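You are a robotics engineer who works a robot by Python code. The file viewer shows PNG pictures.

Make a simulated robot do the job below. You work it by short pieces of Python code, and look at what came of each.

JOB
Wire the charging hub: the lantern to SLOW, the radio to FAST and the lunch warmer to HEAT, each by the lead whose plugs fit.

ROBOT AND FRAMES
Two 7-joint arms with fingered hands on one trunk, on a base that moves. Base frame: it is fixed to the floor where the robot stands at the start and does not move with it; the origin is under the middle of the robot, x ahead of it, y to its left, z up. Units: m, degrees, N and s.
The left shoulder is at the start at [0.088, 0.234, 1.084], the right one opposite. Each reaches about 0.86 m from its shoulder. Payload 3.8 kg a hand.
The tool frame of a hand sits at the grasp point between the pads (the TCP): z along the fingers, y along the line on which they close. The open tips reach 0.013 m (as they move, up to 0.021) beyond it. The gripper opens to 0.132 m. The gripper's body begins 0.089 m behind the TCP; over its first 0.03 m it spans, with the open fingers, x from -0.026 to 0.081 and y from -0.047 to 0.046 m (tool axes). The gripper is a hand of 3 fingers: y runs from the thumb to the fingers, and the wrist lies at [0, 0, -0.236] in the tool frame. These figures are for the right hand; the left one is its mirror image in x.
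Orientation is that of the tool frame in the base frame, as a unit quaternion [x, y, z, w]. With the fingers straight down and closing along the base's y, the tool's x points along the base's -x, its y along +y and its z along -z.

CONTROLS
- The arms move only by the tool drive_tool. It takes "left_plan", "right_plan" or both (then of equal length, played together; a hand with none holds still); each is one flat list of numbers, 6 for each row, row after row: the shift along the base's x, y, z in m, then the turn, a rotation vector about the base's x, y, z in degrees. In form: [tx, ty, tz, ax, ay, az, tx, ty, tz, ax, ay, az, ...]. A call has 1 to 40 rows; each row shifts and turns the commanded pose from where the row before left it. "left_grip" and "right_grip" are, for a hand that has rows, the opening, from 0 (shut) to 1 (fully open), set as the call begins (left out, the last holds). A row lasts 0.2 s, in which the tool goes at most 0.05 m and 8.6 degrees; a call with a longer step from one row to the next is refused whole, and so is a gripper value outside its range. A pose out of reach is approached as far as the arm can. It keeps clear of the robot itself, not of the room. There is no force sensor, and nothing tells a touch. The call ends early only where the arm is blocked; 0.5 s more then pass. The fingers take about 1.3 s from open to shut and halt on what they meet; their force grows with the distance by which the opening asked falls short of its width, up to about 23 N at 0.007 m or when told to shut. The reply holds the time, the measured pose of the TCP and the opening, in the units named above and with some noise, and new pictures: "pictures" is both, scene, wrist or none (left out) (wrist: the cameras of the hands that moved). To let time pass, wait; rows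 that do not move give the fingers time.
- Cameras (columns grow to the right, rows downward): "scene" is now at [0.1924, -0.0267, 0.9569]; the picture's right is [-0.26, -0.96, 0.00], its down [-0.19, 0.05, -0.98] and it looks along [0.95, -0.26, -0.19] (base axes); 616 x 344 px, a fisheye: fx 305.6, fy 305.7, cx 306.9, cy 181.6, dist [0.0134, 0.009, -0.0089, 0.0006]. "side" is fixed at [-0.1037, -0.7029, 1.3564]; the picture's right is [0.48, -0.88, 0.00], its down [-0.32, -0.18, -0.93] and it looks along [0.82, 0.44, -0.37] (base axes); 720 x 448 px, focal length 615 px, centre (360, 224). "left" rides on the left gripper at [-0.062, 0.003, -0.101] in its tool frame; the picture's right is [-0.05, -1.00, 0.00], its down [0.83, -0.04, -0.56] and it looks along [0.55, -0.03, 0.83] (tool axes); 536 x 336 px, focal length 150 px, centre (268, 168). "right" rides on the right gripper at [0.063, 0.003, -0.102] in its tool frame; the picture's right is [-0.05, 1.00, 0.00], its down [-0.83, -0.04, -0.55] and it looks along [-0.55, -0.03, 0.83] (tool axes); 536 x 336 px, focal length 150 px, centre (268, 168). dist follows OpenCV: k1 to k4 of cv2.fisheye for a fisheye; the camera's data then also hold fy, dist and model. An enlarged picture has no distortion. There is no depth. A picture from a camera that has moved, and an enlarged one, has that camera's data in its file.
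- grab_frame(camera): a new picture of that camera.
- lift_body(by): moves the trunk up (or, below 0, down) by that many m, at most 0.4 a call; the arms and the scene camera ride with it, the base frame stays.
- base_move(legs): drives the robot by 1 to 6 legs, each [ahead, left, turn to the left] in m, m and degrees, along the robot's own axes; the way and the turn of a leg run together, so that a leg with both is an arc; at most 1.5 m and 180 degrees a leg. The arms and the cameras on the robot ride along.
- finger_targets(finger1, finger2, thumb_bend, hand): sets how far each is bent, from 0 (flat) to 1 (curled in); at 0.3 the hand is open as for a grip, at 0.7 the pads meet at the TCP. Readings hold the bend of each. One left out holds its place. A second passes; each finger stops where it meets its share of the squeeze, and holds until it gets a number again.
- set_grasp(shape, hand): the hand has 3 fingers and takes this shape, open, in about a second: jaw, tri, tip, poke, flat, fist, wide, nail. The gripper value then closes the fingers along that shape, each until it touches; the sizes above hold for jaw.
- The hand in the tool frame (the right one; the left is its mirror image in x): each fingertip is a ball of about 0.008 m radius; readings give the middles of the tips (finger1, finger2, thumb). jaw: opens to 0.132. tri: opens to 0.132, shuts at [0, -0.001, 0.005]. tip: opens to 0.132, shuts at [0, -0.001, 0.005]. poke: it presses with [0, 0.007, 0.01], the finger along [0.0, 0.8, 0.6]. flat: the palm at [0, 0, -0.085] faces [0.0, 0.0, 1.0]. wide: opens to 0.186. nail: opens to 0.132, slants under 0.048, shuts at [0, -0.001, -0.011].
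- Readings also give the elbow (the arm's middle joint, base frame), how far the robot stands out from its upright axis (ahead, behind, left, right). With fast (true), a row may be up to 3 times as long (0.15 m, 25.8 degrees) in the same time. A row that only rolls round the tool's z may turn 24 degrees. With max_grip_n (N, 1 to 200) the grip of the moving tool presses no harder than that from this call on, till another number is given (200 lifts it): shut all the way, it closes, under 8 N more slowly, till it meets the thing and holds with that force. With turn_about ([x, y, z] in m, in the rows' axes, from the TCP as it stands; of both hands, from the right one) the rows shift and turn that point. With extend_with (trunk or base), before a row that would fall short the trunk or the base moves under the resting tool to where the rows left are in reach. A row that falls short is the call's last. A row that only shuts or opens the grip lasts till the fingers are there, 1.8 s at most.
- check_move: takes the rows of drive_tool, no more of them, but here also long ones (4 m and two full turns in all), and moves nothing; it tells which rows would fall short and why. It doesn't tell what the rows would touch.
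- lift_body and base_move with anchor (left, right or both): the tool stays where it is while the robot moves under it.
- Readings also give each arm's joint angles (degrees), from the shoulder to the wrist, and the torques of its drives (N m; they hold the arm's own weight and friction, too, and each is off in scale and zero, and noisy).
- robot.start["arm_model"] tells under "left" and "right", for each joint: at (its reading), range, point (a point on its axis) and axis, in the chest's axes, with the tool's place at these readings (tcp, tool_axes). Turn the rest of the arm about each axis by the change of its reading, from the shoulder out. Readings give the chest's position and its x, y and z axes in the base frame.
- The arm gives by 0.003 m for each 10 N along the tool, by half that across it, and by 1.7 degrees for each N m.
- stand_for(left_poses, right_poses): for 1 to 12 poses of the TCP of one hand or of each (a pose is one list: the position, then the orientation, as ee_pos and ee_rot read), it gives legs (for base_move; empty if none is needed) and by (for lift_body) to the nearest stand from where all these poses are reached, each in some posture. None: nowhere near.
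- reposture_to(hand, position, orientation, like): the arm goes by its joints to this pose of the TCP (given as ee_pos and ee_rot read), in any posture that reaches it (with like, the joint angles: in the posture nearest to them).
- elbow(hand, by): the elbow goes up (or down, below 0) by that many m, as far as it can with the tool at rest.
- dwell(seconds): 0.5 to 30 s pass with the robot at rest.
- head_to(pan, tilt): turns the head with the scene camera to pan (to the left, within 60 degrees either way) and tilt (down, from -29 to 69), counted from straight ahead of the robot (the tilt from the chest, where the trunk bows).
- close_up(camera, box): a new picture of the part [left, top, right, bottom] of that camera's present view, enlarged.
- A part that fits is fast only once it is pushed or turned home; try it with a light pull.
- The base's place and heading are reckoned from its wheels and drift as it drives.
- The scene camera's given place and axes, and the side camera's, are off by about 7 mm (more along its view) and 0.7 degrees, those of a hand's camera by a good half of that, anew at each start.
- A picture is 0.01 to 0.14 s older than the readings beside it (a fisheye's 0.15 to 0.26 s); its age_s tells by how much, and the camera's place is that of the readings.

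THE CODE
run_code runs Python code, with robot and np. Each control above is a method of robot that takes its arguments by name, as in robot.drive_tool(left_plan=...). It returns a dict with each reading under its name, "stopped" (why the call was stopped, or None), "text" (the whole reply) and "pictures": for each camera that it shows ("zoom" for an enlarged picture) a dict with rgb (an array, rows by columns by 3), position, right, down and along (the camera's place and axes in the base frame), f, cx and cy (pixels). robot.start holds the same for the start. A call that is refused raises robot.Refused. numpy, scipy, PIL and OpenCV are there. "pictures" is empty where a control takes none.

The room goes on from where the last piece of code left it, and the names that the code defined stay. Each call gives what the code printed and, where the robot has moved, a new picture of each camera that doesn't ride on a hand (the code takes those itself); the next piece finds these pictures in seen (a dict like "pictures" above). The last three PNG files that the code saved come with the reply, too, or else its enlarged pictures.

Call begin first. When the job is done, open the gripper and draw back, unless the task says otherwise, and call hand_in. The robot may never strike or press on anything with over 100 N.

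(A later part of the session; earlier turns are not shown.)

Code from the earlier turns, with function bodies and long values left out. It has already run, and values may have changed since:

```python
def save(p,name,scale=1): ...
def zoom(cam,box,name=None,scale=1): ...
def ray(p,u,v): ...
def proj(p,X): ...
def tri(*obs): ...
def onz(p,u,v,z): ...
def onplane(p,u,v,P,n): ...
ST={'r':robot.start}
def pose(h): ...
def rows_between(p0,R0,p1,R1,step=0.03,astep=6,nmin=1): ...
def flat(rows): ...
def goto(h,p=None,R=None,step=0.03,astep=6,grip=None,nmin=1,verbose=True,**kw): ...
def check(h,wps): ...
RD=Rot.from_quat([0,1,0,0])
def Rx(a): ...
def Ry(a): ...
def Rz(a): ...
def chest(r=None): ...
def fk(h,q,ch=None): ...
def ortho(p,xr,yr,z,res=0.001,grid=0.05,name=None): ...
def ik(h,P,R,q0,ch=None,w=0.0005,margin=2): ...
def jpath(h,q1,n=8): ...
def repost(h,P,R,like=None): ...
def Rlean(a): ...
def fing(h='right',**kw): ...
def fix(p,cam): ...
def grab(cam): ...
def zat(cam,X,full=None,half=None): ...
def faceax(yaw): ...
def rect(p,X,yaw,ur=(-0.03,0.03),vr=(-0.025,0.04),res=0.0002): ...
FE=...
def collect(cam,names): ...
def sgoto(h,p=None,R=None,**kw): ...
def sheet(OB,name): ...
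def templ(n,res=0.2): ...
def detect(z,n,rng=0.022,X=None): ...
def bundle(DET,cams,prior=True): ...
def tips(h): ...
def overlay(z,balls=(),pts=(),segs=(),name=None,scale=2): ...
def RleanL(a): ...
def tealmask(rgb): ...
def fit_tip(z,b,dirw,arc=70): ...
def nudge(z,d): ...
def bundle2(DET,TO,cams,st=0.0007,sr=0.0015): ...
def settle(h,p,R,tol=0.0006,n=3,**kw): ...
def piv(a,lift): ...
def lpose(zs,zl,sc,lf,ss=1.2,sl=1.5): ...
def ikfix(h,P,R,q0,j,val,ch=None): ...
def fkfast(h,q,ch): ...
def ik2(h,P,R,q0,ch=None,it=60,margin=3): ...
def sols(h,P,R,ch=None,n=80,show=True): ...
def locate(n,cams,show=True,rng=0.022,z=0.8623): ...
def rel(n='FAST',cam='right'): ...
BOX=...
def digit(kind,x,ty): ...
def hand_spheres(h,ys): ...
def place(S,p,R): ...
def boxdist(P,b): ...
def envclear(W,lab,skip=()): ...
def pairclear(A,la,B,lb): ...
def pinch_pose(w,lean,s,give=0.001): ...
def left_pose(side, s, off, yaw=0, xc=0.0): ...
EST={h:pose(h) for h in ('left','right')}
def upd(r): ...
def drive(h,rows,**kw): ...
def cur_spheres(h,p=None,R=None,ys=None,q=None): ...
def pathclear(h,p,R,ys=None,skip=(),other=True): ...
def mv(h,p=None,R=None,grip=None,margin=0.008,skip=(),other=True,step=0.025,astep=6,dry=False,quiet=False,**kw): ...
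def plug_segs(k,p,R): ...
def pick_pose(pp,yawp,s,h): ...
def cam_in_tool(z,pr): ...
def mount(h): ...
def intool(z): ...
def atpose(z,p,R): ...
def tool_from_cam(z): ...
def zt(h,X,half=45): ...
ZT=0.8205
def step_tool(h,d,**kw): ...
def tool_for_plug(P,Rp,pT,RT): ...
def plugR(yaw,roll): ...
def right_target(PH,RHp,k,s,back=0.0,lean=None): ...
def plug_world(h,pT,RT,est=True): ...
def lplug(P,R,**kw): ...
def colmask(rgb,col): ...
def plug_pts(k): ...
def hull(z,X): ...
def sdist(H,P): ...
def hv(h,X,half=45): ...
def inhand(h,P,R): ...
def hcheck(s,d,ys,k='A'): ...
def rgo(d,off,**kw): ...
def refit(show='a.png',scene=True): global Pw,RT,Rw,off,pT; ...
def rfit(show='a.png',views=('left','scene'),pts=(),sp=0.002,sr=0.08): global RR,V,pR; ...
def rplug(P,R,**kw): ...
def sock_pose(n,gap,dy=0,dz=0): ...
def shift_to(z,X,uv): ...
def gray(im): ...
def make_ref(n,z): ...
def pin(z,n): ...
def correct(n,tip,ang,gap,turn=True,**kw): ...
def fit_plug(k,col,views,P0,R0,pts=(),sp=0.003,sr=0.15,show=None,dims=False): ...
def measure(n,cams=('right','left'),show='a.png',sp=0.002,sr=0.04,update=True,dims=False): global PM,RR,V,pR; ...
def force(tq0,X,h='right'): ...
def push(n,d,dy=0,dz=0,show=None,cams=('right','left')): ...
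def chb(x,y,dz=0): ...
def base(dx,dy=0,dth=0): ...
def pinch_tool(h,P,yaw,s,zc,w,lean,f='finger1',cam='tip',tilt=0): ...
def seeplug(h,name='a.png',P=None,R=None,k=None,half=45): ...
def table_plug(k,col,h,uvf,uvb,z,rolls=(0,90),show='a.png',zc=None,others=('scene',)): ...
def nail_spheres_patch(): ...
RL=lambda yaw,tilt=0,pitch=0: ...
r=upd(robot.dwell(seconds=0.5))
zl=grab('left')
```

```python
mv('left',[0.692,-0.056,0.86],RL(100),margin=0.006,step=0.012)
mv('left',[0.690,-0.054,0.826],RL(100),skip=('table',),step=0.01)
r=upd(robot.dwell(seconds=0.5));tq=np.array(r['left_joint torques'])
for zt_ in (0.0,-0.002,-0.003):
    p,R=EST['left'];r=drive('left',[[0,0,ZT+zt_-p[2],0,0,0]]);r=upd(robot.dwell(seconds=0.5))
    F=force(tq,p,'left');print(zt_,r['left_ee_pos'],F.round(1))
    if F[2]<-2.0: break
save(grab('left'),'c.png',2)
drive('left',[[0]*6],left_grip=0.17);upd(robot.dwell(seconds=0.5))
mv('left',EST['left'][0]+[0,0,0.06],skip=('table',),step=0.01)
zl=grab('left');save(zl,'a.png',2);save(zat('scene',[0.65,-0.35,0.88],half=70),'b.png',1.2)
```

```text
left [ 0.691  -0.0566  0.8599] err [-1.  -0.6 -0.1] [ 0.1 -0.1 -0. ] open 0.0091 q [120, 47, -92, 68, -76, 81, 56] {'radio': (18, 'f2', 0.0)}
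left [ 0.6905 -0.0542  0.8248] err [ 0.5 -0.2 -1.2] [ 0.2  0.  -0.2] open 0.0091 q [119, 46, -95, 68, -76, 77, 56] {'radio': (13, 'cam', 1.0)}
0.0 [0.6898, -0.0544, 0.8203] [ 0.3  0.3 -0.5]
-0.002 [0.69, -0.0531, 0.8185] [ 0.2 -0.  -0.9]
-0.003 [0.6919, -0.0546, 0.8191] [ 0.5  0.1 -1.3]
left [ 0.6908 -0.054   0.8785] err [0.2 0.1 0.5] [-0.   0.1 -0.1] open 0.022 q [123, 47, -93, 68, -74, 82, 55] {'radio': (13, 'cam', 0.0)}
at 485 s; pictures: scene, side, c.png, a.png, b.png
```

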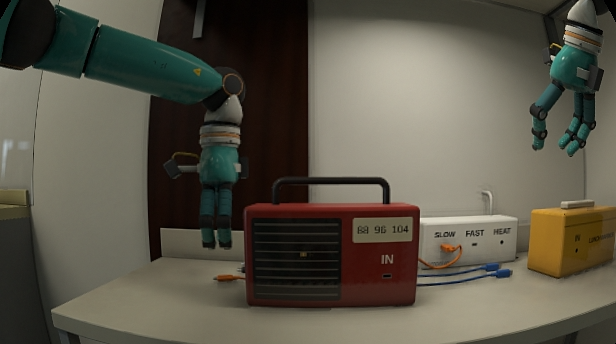

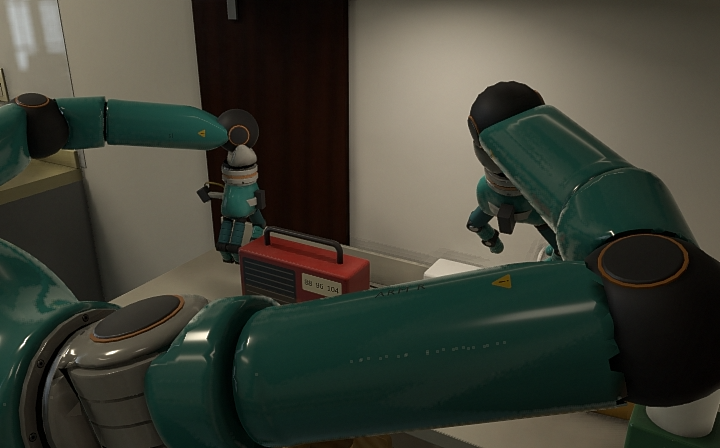

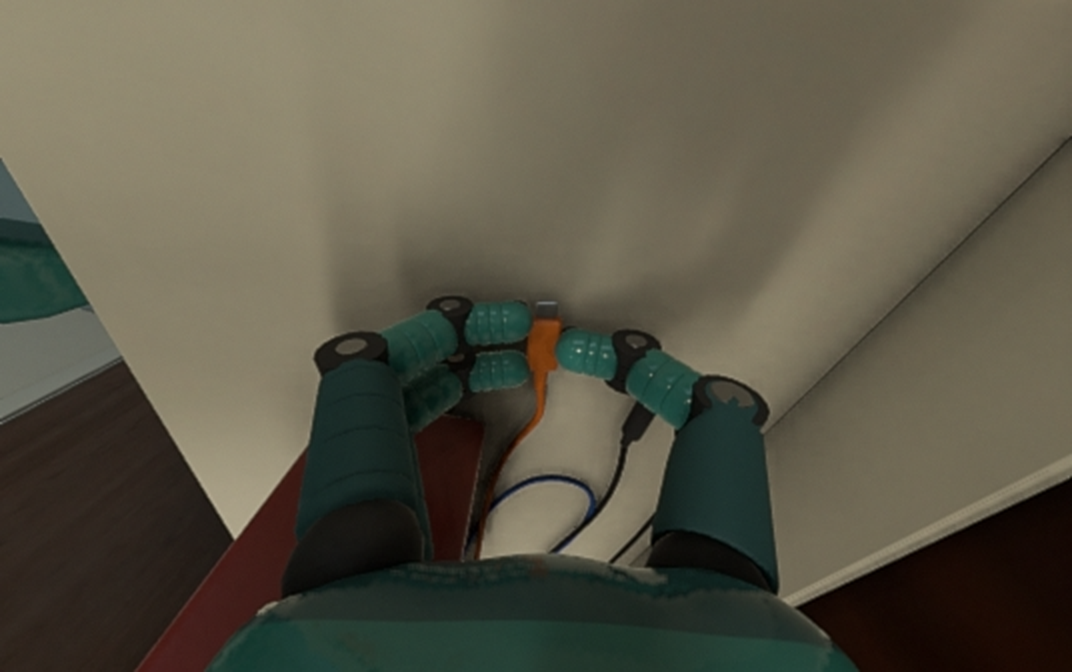

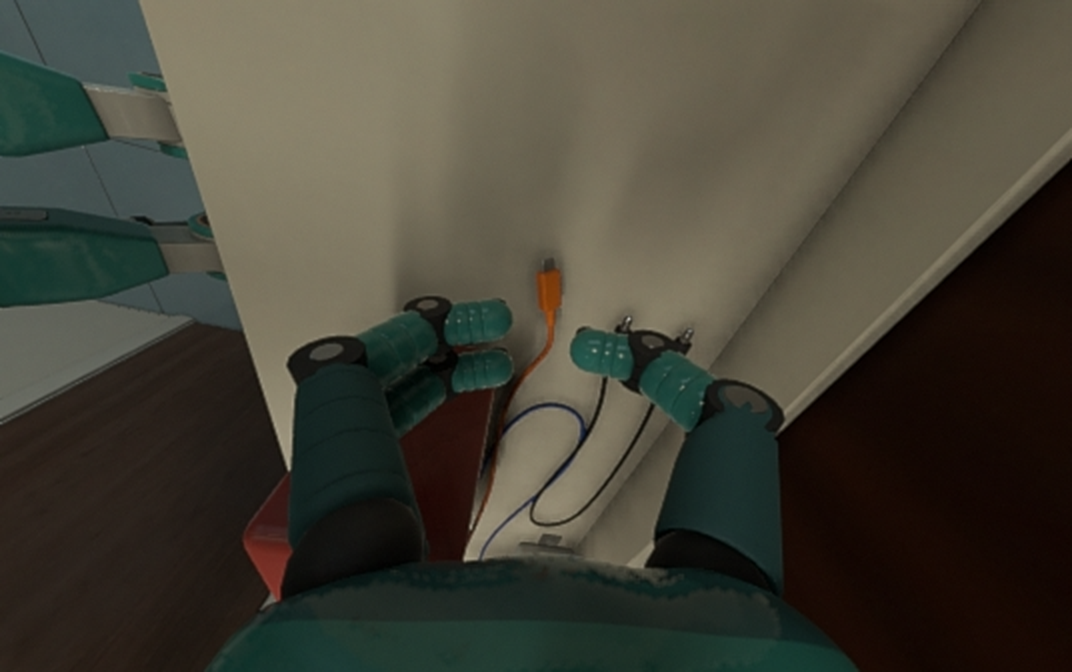

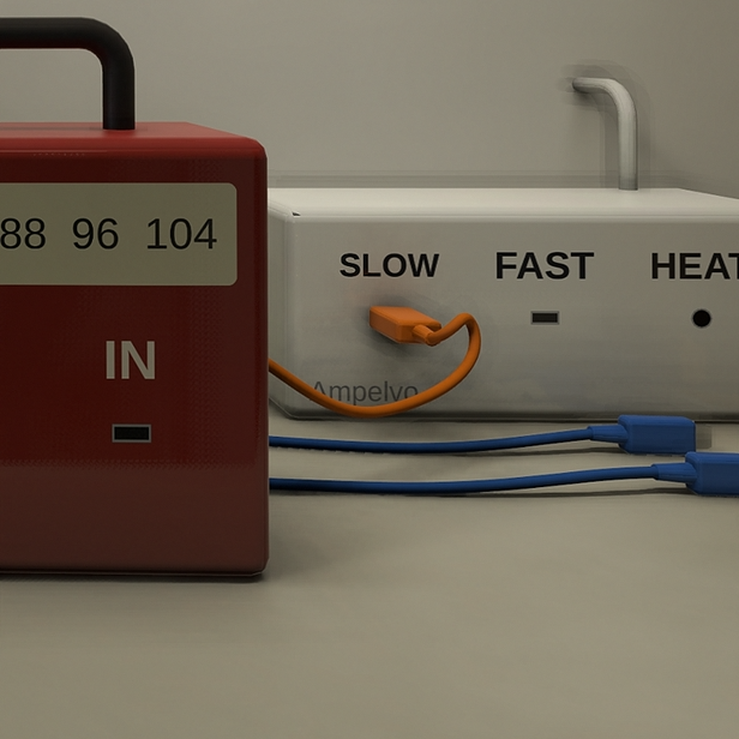

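```python
mv('left',[0.69,-0.03,1.02],RL(80,15))
mv('left',[0.60,-0.10,1.08],RL(20,25))
r=upd(robot.set_grasp(shape='jaw',hand='left'));drive('left',[[0]*6],left_grip=0.3,max_grip_n=12)
def setwarm(sock,yaw):
    FE['warm']=[np.array([sock[0],sock[1],0.8618]),yaw];c=FE['warm'][0]+Rz(yaw).apply([0.038,-0.055,0])
    BOX['warm']=((c[0],c[1]),(0.038,0.101),yaw,(0.821,0.93));BOX['whandle']=((c[0],c[1]),(0.01,0.046),yaw,(0.821,0.942));return c
X=locate('warm',['right','scene']);WC=setwarm(X,6.3);print(WC)
RW=lambda yaw:Rz(yaw)*Rx(-15)*Rz(-90)*Rlean(0)
PW=WC+Rz(6.3).apply([0,0.008,0]);PW[2]=0.898
mv('right',PW+[0,0.02,0.11],RW(6.3),grip=0.85)
zr=grab('right');save(zr,'a.png',2)
print({k:(round(v[0]*1000),v[1]) for k,v in pathclear('right',PW,RW(6.3)).items() if v[0]<0.05})
ortho(zr,(0.58,0.76),(-0.80,-0.54),0.93,res=0.0004,name='b.png');print(ST['r']['right_elbow'],ST['r']['stands out'])
```

```text
left [ 0.6872 -0.0307  1.0198] err [-2.8 -0.7 -0.2] [-0.4 -0.1  0.2] open 0.022 q [134, 60, -89, 83, -79, 84, 42] {}
left [ 0.5996 -0.0999  1.0801] err [-0.4  0.1  0.1] [-0.2 -0.   0. ] open 0.022 q [144, 60, -83, 104, -83, 88, 5] {}
   warm right 0.56 [ 6.2 -6.3] [ 0.6118 -0.62    0.8623]
   warm scene 0.98 [-0.7  0.4] [ 0.6108 -0.614   0.8623]
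[ 0.6546 -0.6645  0.8618]
right [ 0.653  -0.6365  1.0089] err [-0.7  0.1  0.9] [-0.2  0.  -0.3] open 0.1118 q [122, 80, -80, 71, -92, 104, 10] {}
{'warm': (9, 'f2'), 'whandle': (26, 'f2'), 'lbase': (39, 'f1'), 'ltop': (49, 'f1')}
[0.3632, -0.6469, 1.173] [0.664, 0.28, 0.422, 0.533]
at 496 s; pictures: scene, side, a.png, b.png
```

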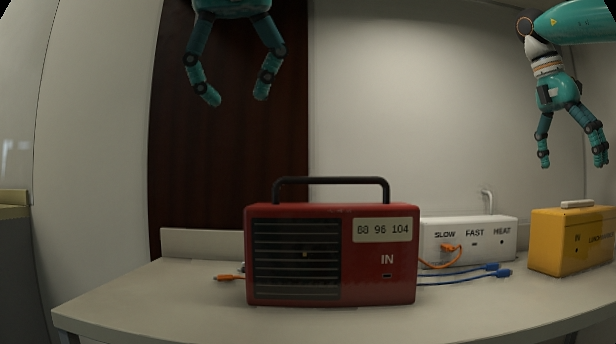

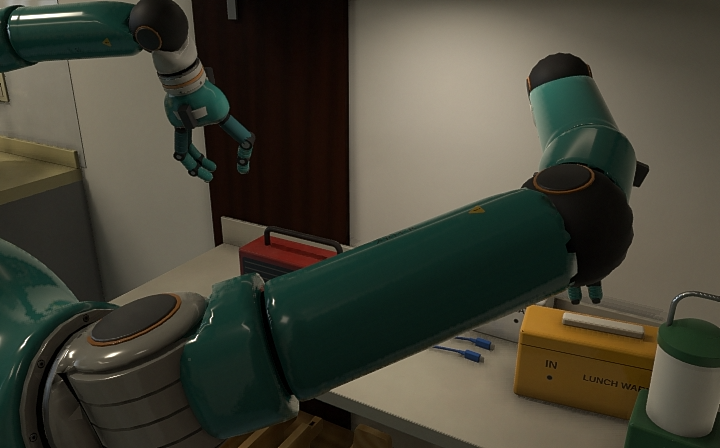

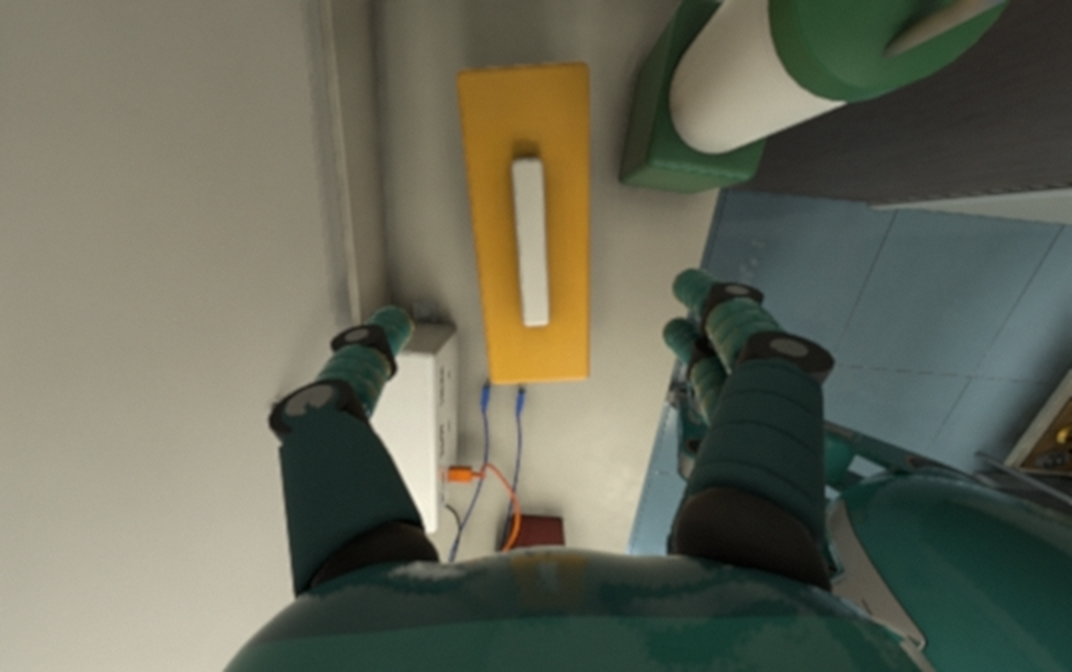

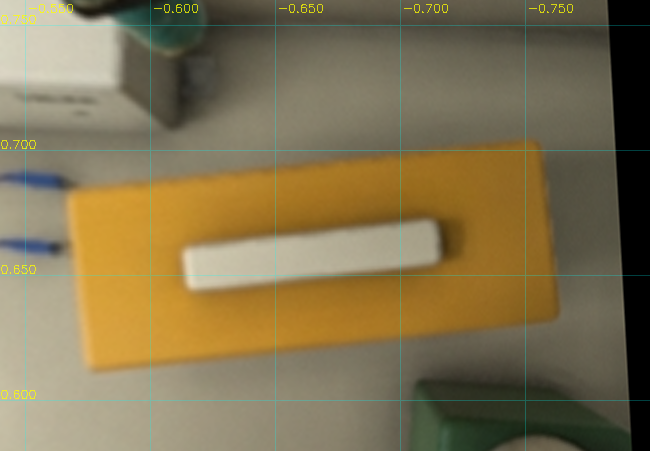

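```python
WC=np.array([0.6575,-0.665,0.898]);BOX['warm']=((WC[0],WC[1]),(0.037,0.097),6.3,(0.821,0.93))
dW=np.array([0,0.018,0]);PW=WC+Rz(6.3).apply(dW)
mv('right',PW,RW(6.3),margin=0.005,step=0.015)
r=drive('right',[[0]*6]*3,right_grip=0.62,max_grip_n=15);r=drive('right',[[0]*6]*4,right_grip=0.45);r=upd(robot.dwell(seconds=0.5))
print(r['right_opening'],(np.array(r['right_fingertips'])*1000).round(1).tolist());tq=np.array(r['right_joint torques'])
WC2=np.array([0.671,-0.727,0.898])
def wpose(t): 
    yaw=6.3+(-2-6.3)*t;return WC+(WC2-WC)*t+Rz(yaw).apply(dW),RW(yaw)
mv('right',*wpose(0.3),skip=('warm','whandle'),step=0.005,astep=1);r=upd(robot.dwell(seconds=0.5))
print('F',force(tq,EST['right'][0]).round(1),r['right_opening'],(np.array(r['right_fingertips'])*1000).round(1).tolist())
zr=grab('right');save(zr,'a.png',2);upd(robot.head_to(pan=-30,tilt=0));save(zat('scene',[0.62,-0.66,0.88],half=60),'b.png',1.2)
```

```text
right [ 0.6541 -0.646   0.8974] err [-1.4  1.1 -0.6] [-0.3 -0.  -0.1] open 0.1118 q [111, 81, -84, 77, -93, 90, 14] {'warm': (10, 'f2', 1.0), 'whandle': (24, 'f2', 1.0)}
0.0722 [[11.8, 43.4, 5.1], [-12.2, 42.9, 4.8], [0.5, -45.8, 3.7]]
right [ 0.6601 -0.6625  0.8974] err [-0.3  3.1 -0.6] [ 0.2 -0.1  0.5] open 0.0722 q [111, 80, -83, 72, -92, 90, 12] {}
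F [ 4.5 -5.2  1.4] 0.0722 [[12.9, 43.9, 4.2], [-12.0, 43.3, 5.5], [0.5, -45.8, 3.7]]
at 505 s; pictures: scene, side, a.png, b.png
```

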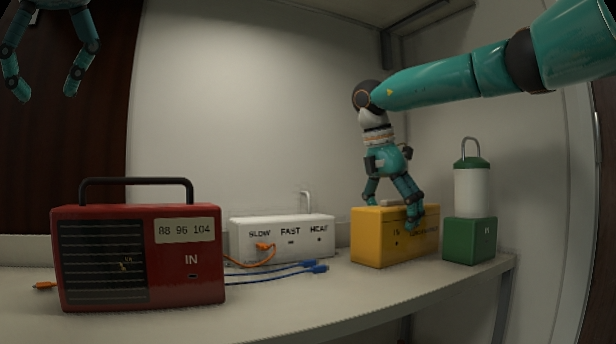

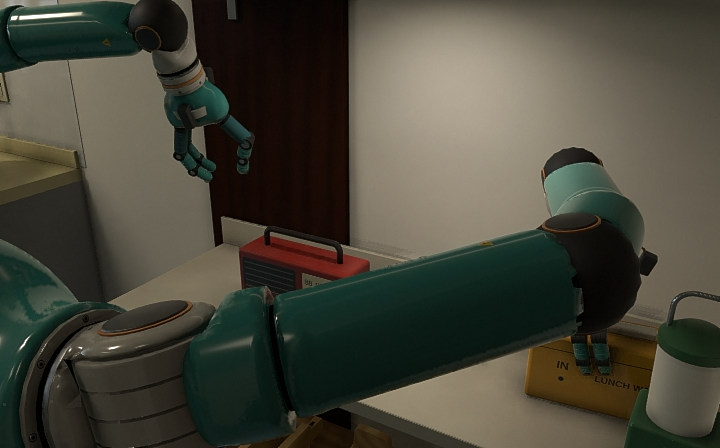

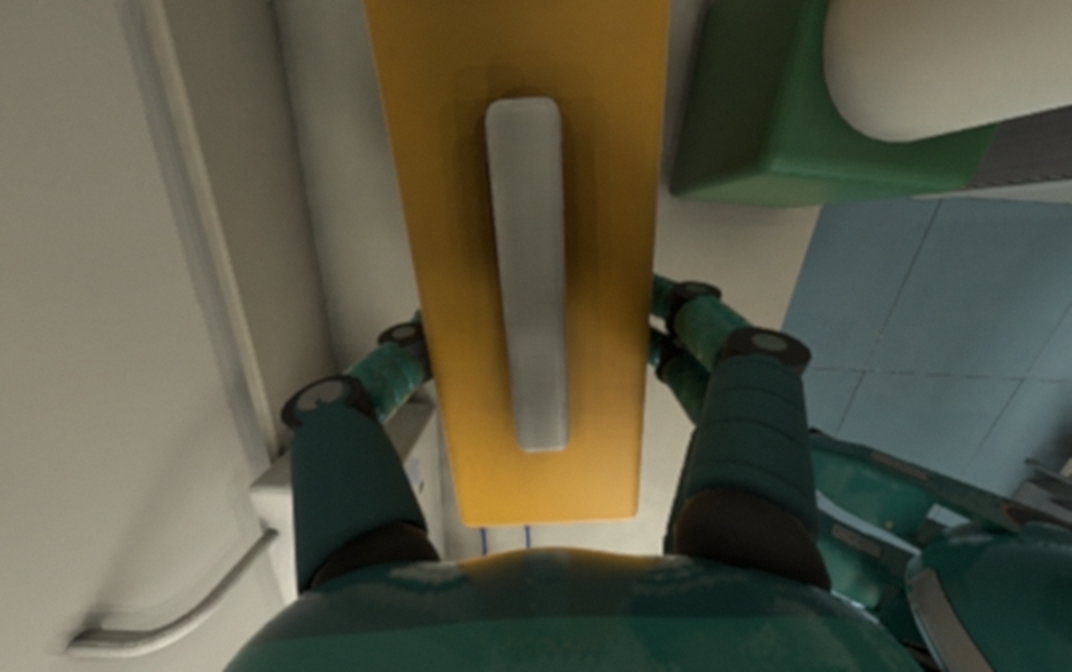

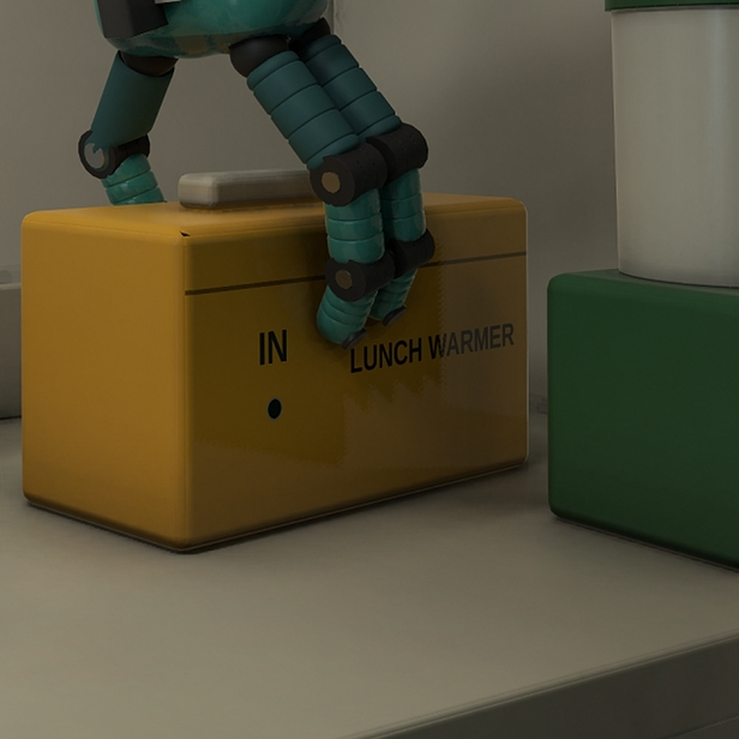

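```python
mv('right',*wpose(1.0),skip=('warm','whandle'),step=0.005,astep=1);r=upd(robot.dwell(seconds=0.5))
print('F',force(tq,EST['right'][0]).round(1),r['right_opening'])
drive('right',[[-0.0005,0.002,0,0,0,0]])
c=WC2+[0,0.003,0];BOX['warm']=((c[0],c[1]),(0.037,0.097),-2,(0.821,0.93));BOX['whandle']=((c[0],c[1]),(0.01,0.05),-2,(0.821,0.942))
drive('right',[[0]*6]*3,right_grip=0.76);upd(robot.dwell(seconds=0.5))
mv('right',EST['right'][0]+[0,0.025,0.09],margin=0.002,step=0.015)
zr=grab('right');ortho(zr,(0.58,0.78),(-0.86,-0.56),0.93,res=0.0004,name='b.png')
FE['warm']=[np.array([c[0],c[1],0.8618])+Rz(-2).apply([-0.037,0.055,0]),-2];print(locate('warm',['scene']),FE['warm'])
```

```text
right [ 0.6702 -0.7059  0.8967] err [-1.4  3.1 -1.3] [0.3 0.  0.4] open 0.0723 q [110, 77, -83, 59, -93, 90, 8] {}
F [ 3.2 -5.5  1. ] 0.0723
right [ 0.6707 -0.6829  0.9891] err [ 0.2 -2.   1.7] [-0.1 -0.3 -0.1] open 0.1004 q [121, 76, -85, 57, -93, 100, 8] {'warm': (10, 'f2', 0.0), 'lbase': (24, 'f1', 0.0)}
   warm scene 0.99 [ 3.8 -1.5] [ 0.6288 -0.6637  0.8623]
[ 0.6288 -0.6637  0.8623] [array([ 0.6359, -0.6677,  0.8618]), -2]
at 512 s; pictures: scene, side, b.png
```

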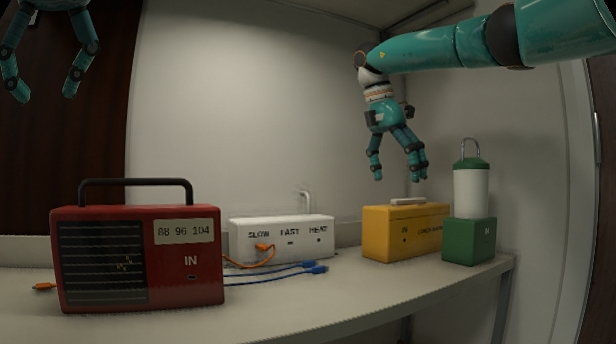

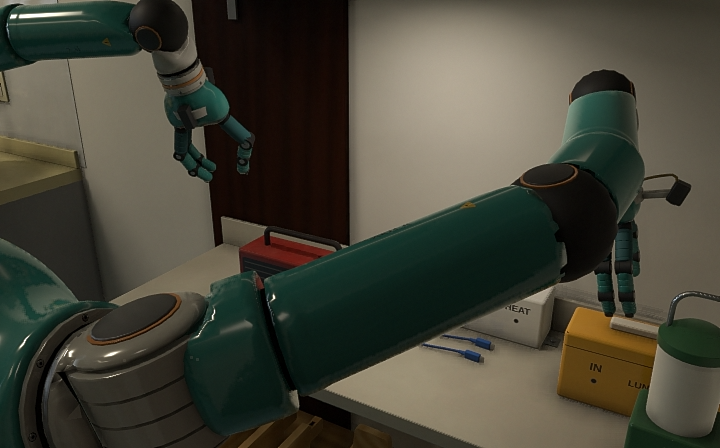

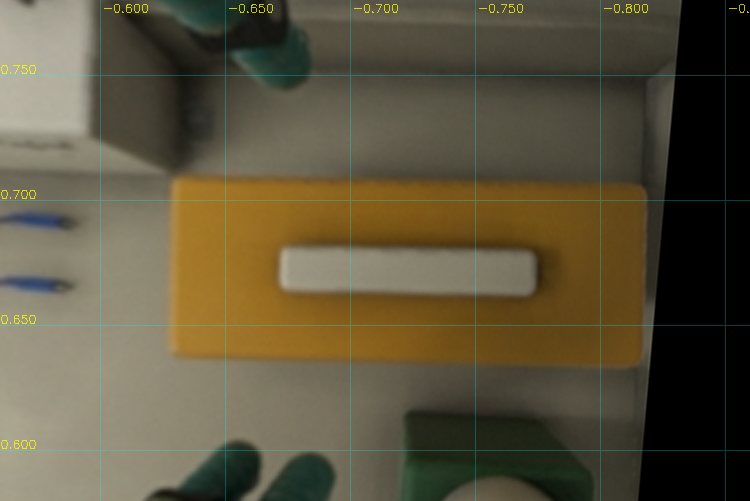

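```python
c=np.array([0.671,-0.723]);BOX['warm']=((c[0],c[1]),(0.037,0.097),-1.3,(0.821,0.93));BOX['whandle']=((c[0],c[1]),(0.01,0.05),-1.3,(0.821,0.942))
KP='C';COL='blue'
mv('right',[0.655,-0.52,0.99],Rz(-96)*Rlean(0),grip=0.2)
mv('right',[0.658,-0.495,0.89],Rz(-96)*Rlean(0))
upd(robot.dwell(seconds=0.5));upd(robot.head_to(pan=-25,tilt=0))
BP={}
for nm,P0,f in (('B2',[0.662,-0.507],'a.png'),('B1',[0.702,-0.511],'b.png')):
    P0=np.array([*P0,ZT+0.0062]);c=P0+[0,0.01,0]
    P,R,off=fit_plug('C','blue',[(hv('right',c,45),0.0004),(zat('scene',c,half=26),0.0015)],P0,plugR(-96,90),show=f,sp=0.004,sr=0.08)
    BP[nm]=(P,R);print(nm,P,R.as_euler('ZYX',degrees=True).round(1),(np.array(off)*1000).round(1).tolist())
save(grab('right'),'c.png',2)
```

```text
right [ 0.6551 -0.5193  0.9922] err [0.1 0.7 2.2] [-0.2  0.2 -0.2] open 0.0252 q [120, 74, -76, 74, -78, 101, 34] {}
right [ 0.6602 -0.4953  0.8914] err [ 2.2 -0.3  1.4] [-0.2  0.2 -0.2] open 0.0259 q [110, 72, -78, 80, -81, 89, 38] {}
B2 [ 0.6621 -0.5044  0.8276] [-96.6   1.2  88.5] [[-0.1, 0.0, -0.1], [1.2, -0.6, 0.8]]
B1 [ 0.7023 -0.5083  0.8268] [-95.7   0.   92.7] [[-0.1, -0.1, -0.1], [1.8, 0.5, 1.0]]
at 517 s; pictures: scene, side, a.png, b.png, c.png
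```

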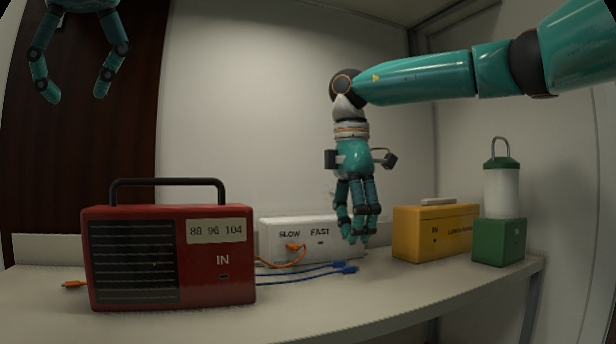

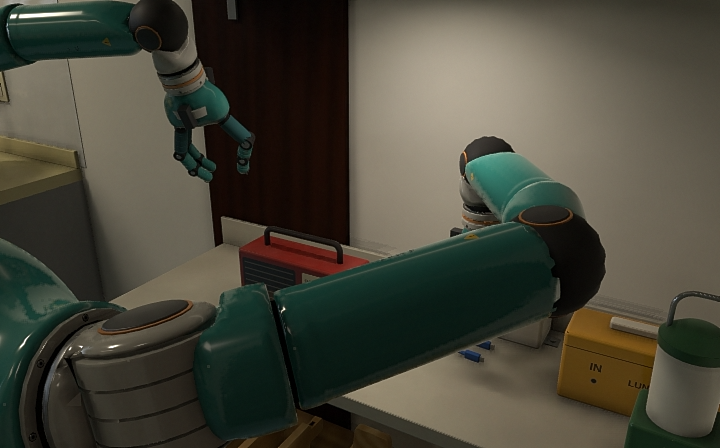

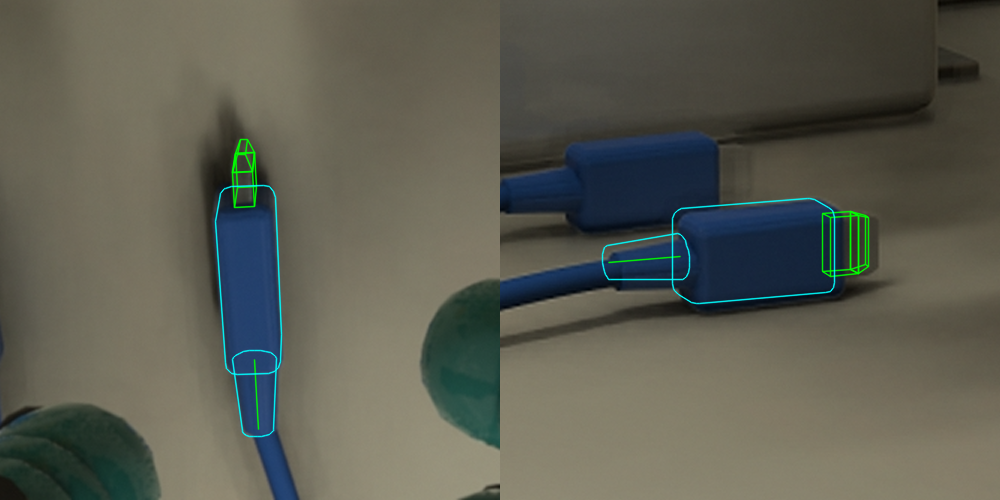

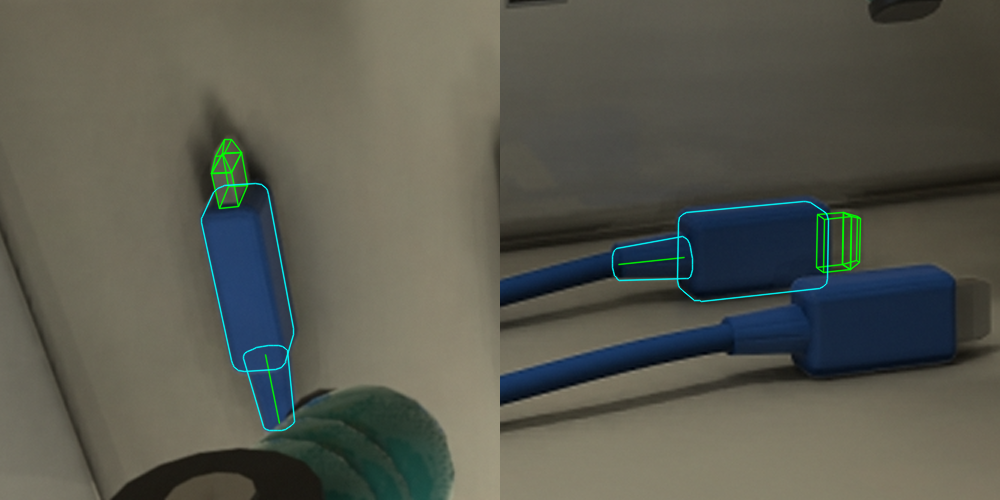

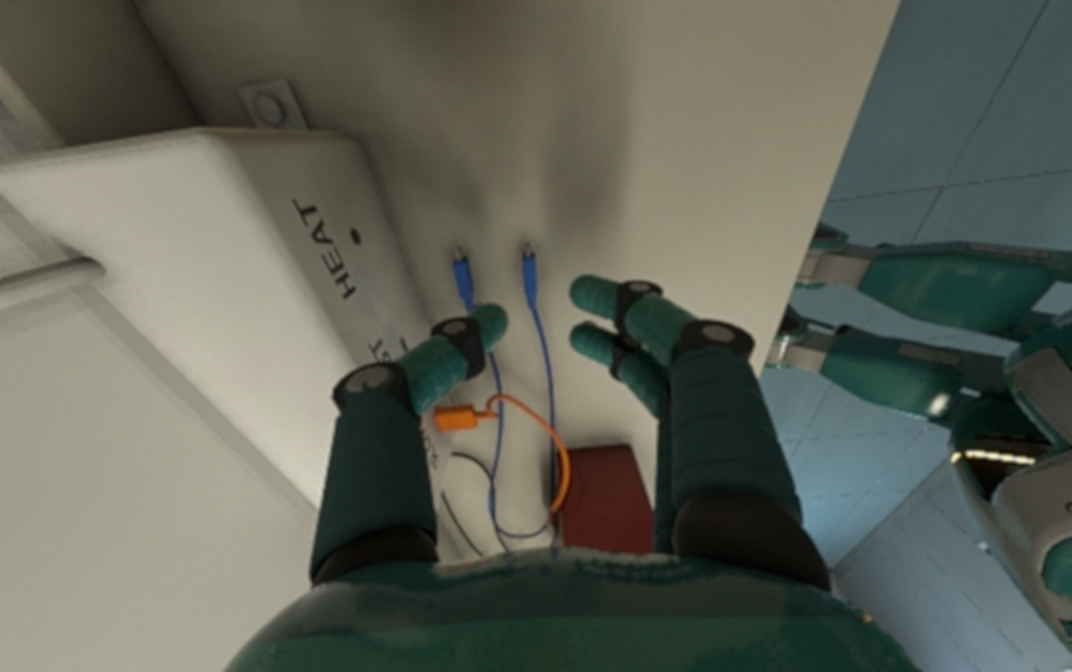

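```python
def down_to(h,P,R,zs,thr=2.0,skip=('table',)):
    mv(h,[P[0],P[1],zs[0]],R,skip=skip,step=0.012,margin=0.003);r=upd(robot.dwell(seconds=0.5));tq=None
    for z_ in zs[1:]:
        p,_=EST[h];drive(h,[[P[0]-p[0],P[1]-p[1],z_-p[2],0,0,0]]);r=upd(robot.dwell(seconds=0.5))
        if tq is None: tq=np.array(r[h+'_joint torques'])
        F=force(tq,EST[h][0],h);print('  ',z_,r[h+'_ee_pos'],F.round(1))
        if F[2]<-thr: break
Pw,Rw=BP['B2'];Pw=np.array([0.6622,-0.5050,ZT+0.0062]);Rw=plugR(-96.6,90)
Pc=Pw+Rw.apply([-0.0115,0,0])
down_to('right',Pc,Rz(-96.6)*Rlean(0),[0.845,0.839,0.836,0.834])
seeplug('right');save(zat('scene',Pc,half=30),'b.png')
```

```text
right [ 0.6614 -0.493   0.8453] err [-2.1  0.6  0.3] [-0.  -0.2  0.1] open 0.0259 q [108, 71, -82, 80, -82, 82, 39] {'hub': (10, 'th', 1.0)}
   0.839 [0.6631, -0.4947, 0.8377] [0. 0. 0.]
   0.836 [0.6626, -0.4933, 0.8362] [ 0.  -0.1 -0.1]
   0.834 [0.6646, -0.4934, 0.8339] [-0.1 -0.  -0.6]
at 521 s; pictures: scene, side, a.png, b.png
```

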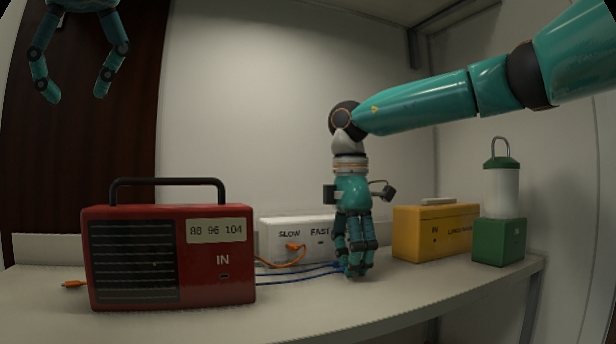

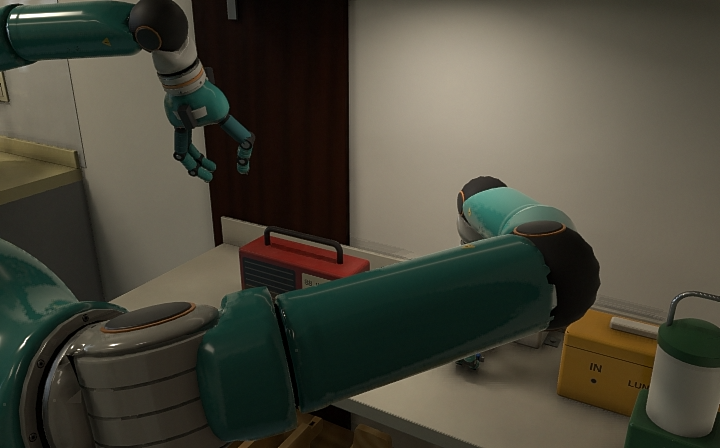

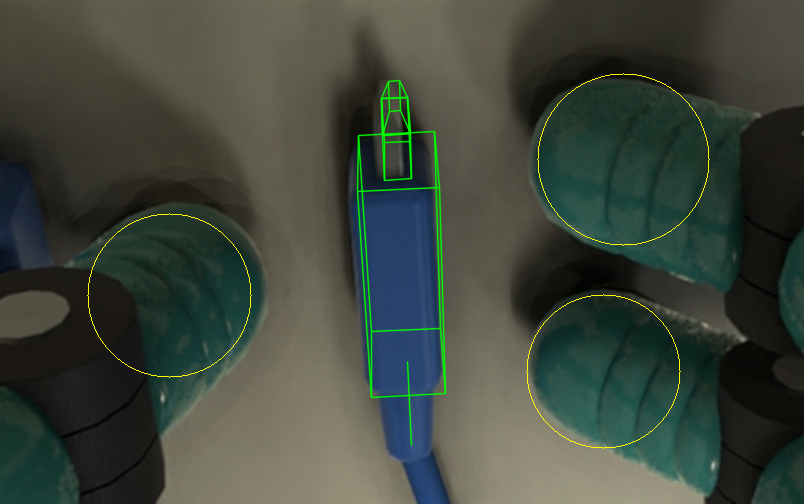

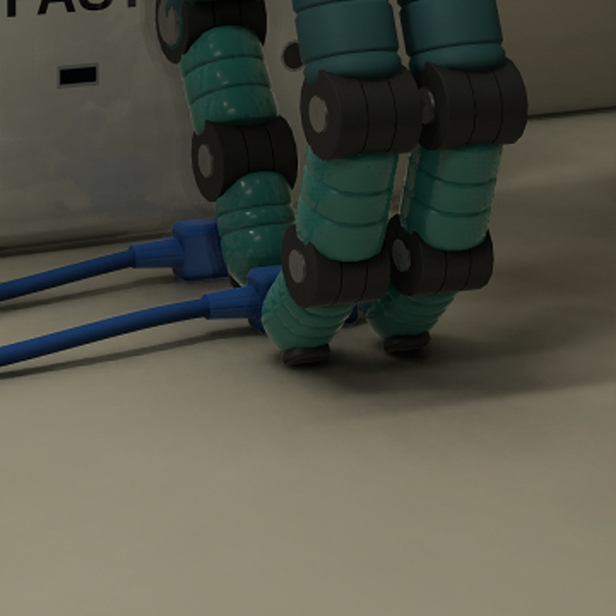

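```python
drive('right',[[0]*6]*3,right_grip=0.09,max_grip_n=8);r=drive('right',[[0]*6]*2,right_grip=0.0);r=upd(robot.dwell(seconds=0.5))
print(r['right_opening'],(np.array(r['right_fingertips'])*1000).round(1).tolist())
pQ,RQ=inhand('right',Pw,Rw)
def qplug(P,R,**kw):
    P_,R_=tool_for_plug(P,R,pQ,RQ);return mv('right',P_,R_,**kw)
qplug(Pw+[0,0,0.005],Rw,skip=('table',),step=0.003)
save(hv('right',Pw+[0,0.01,0.005],45),'b.png',1.2)
qplug([0.61,-0.475,ZT+0.013],plugR(-108,90),skip=('table',),step=0.012)
qplug([0.553,-0.405,ZT+0.012],plugR(-120,90),skip=('table',),step=0.012)
r=upd(robot.dwell(seconds=0.5));print(r['right_opening'])
save(grab('right'),'a.png',2);save(zat('scene',[0.6,-0.38,0.84],half=60),'c.png',1.2)
```

```text
0.0086 [[12.2, 11.3, 4.0], [-12.0, 10.7, 4.8], [0.3, -9.9, 4.0]]
right [ 0.6635 -0.4929  0.8387] err [-0.3  0.6 -0.3] [-0.  -0.1  0.1] open 0.0086 q [108, 71, -82, 80, -82, 82, 39] {'hub': (16, 'th', 0.0)}
right [ 0.6127 -0.4662  0.8423] err [-1.2 -2.1  1.5] [ 0.1  0.  -0.1] open 0.0086 q [108, 76, -82, 95, -83, 81, 61] {'hub': (17, 'th', 0.0)}
right [ 0.5586 -0.3937  0.8383] err [-0.5  1.4 -1.5] [-0.1  0.   0. ] open 0.0086 q [109, 73, -82, 110, -85, 80, 91] {}
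0.0086
at 529 s; pictures: scene, side, b.png, a.png, c.png
```

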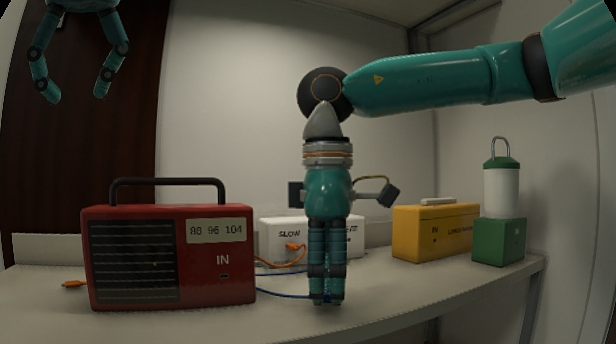

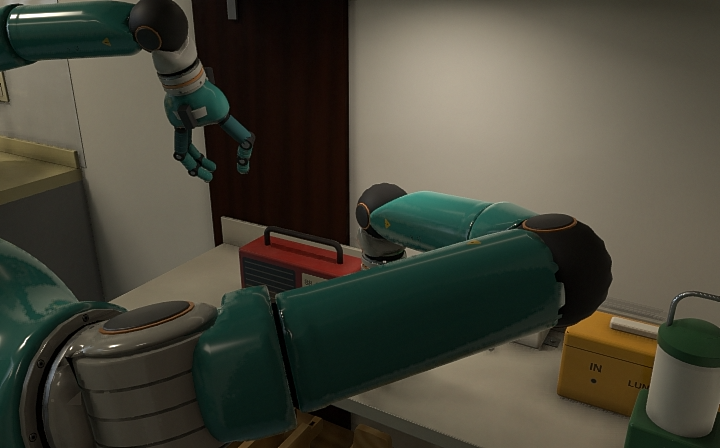

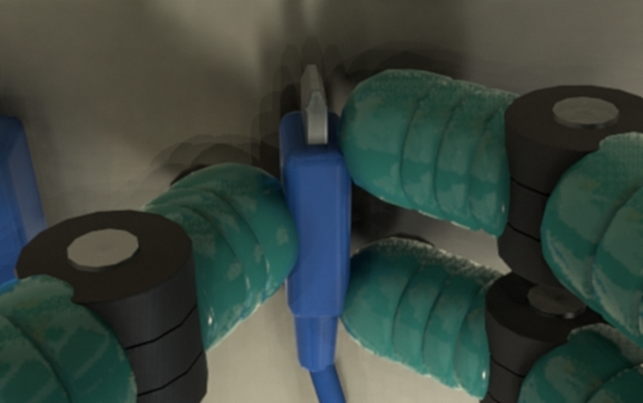

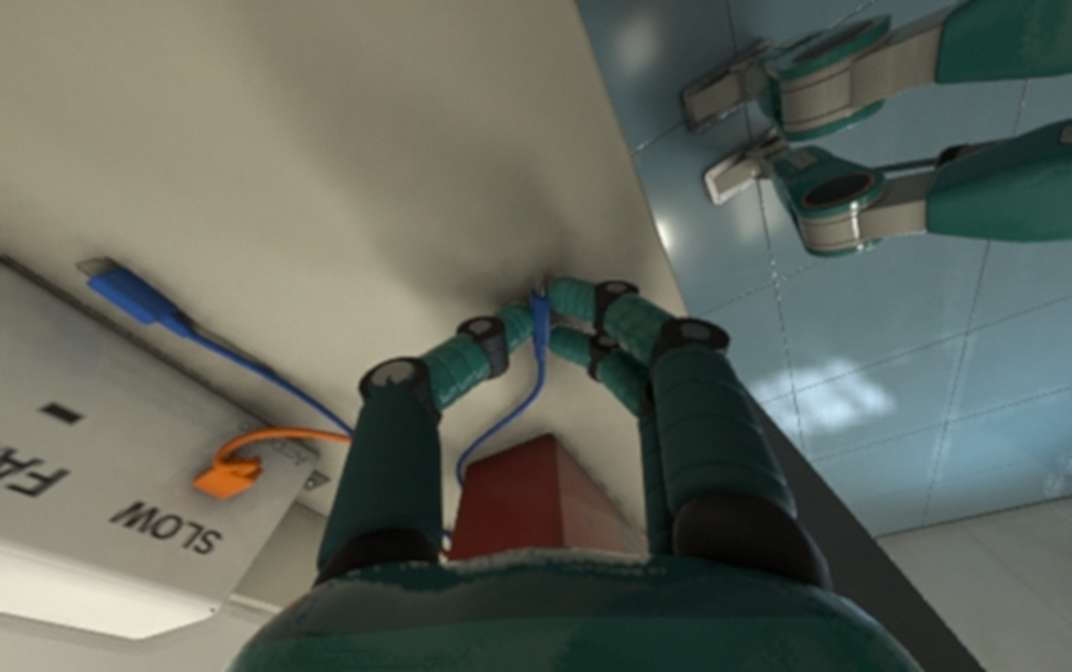

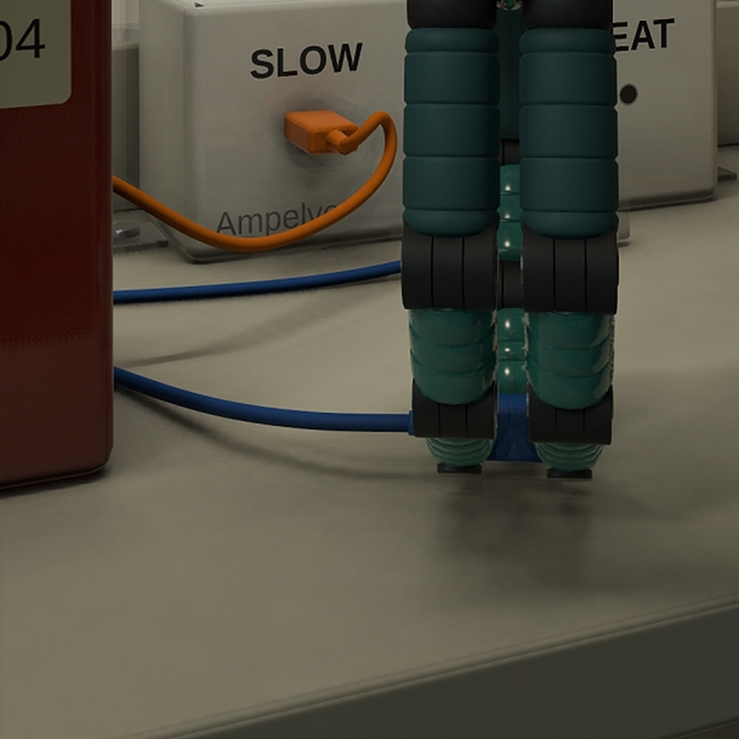

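```python
for P,yw in (([0.556,-0.392,0.834],-125),([0.545,-0.375,0.834],-125),([0.545,-0.375,0.834],-110)):
    print(P,yw);sols('left',P,Rz(yw)*RD,n=25)
print(ST['r']['left_joint angles'],ST['r']['chest position'])
```

```text
[0.556, -0.392, 0.834] -125
   [ 104.  -20.  -12.   42.   16. -110.   19.] elbow [ 0.38 -0.16  0.99]
   [ 107.  -13.  -32.   42. -140.  106. -153.] elbow [ 0.4  -0.14  1.01]
   [ 116.   -4.  -60.   43. -107.   96. -146.] elbow [ 0.42 -0.12  1.05]
   [120.  -2. -70.  43.  84. -91.  35.] elbow [ 0.43 -0.12  1.07]
   [ 124.   -1.  -81.   43.  -84.   86. -145.] elbow [ 0.43 -0.12  1.09]
   [ 133.   -1. -101.   43.  -61.   77. -148.] elbow [ 0.42 -0.13  1.12]
   [ 141.   -5. -121.   43.  -37.   70. -154.] elbow [ 0.4  -0.15  1.15]
[0.545, -0.375, 0.834] -125
   [ 101.  -11.  -31.   53.   37. -112.   29.] elbow [ 0.4  -0.13  0.98]
   [ 101.  -10.  -33.   53. -140.  111. -150.] elbow [ 0.41 -0.12  0.98]
   [ 112.    0.  -60.   54. -108.   98. -141.] elbow [ 0.44 -0.1   1.04]
   [114.   1. -64.  54.  77. -96.  40.] elbow [ 0.44 -0.1   1.05]
   [ 123.    4.  -80.   54.  -85.   86. -139.] elbow [ 0.44 -0.09  1.09]
   [ 144.    0. -121.   54.  -37.   65. -151.] elbow [ 0.41 -0.13  1.18]
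[0.545, -0.375, 0.834] -110
   [ 101.  -11.  -31.   53.   37. -112.   44.] elbow [ 0.4  -0.13  0.98]
   [ 102.   -9.  -35.   54. -137.  110. -134.] elbow [ 0.41 -0.12  0.99]
   [ 112.    0.  -60.   54. -107.   98. -126.] elbow [ 0.44 -0.1   1.04]
   [117.   3. -69.  54.  83. -92.  56.] elbow [ 0.44 -0.09  1.06]
   [ 126.    5.  -86.   54.  -79.   82. -125.] elbow [ 0.44 -0.1   1.11]
   [ 148.   -2. -129.   54.  -26.   62. -141.] elbow [ 0.39 -0.14  1.19]
[144.3, 60.6, -83.9, 104.1, -82.1, 87.2, 5.0] [0.1081, -0.1807, 1.0757]
at 529 s; pictures: none, as the robot has not moved
```

```python
qplug([0.546,-0.388,ZT+0.010],plugR(-108,90),skip=('table',),step=0.008,astep=4)
qplug([0.541,-0.388,ZT+0.009],plugR(-125,90),skip=('table',),step=0.008,astep=4)
Pw,Rw=np.array([0.541,-0.388,ZT+0.0062]),plugR(-125,90)
P_,R_=tool_for_plug(Pw,Rw,pQ,RQ)
down_to('right',P_,R_,[0.8365,0.835,0.834,0.8333],thr=1.5)
drive('right',[[0]*6]*3,right_grip=0.11);upd(robot.dwell(seconds=0.5));seeplug('right','b.png')
drive('right',[[0]*6]*3,right_grip=0.2);upd(robot.dwell(seconds=0.5));seeplug('right')
```

```text
right [ 0.5505 -0.377   0.8394] err [0.6 0.1 1.6] [-0.1  0.1 -0. ] open 0.0086 q [109, 71, -81, 112, -86, 81, 82] {}
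right [ 0.5482 -0.3797  0.8356] err [ 0.3 -1.  -1.2] [ 0.1 -0.  -0. ] open 0.0086 q [108, 72, -81, 112, -86, 81, 99] {'radio': (23, 'cam', 0.67)}
right [ 0.5483 -0.3795  0.8357] err [ 0.4 -0.8 -0.8] [ 0.   0.1 -0. ] open 0.0086 q [108, 72, -81, 112, -86, 81, 99] {'radio': (23, 'cam', 1.0)}
   0.835 [0.5469, -0.3793, 0.8355] [0. 0. 0.]
   0.834 [0.5479, -0.3788, 0.8339] [-0.   0.1 -0.9]
   0.8333 [0.5482, -0.379, 0.8328] [ 0.8 -0.2 -2.3]
at 539 s; pictures: scene, side, b.png, a.png
```

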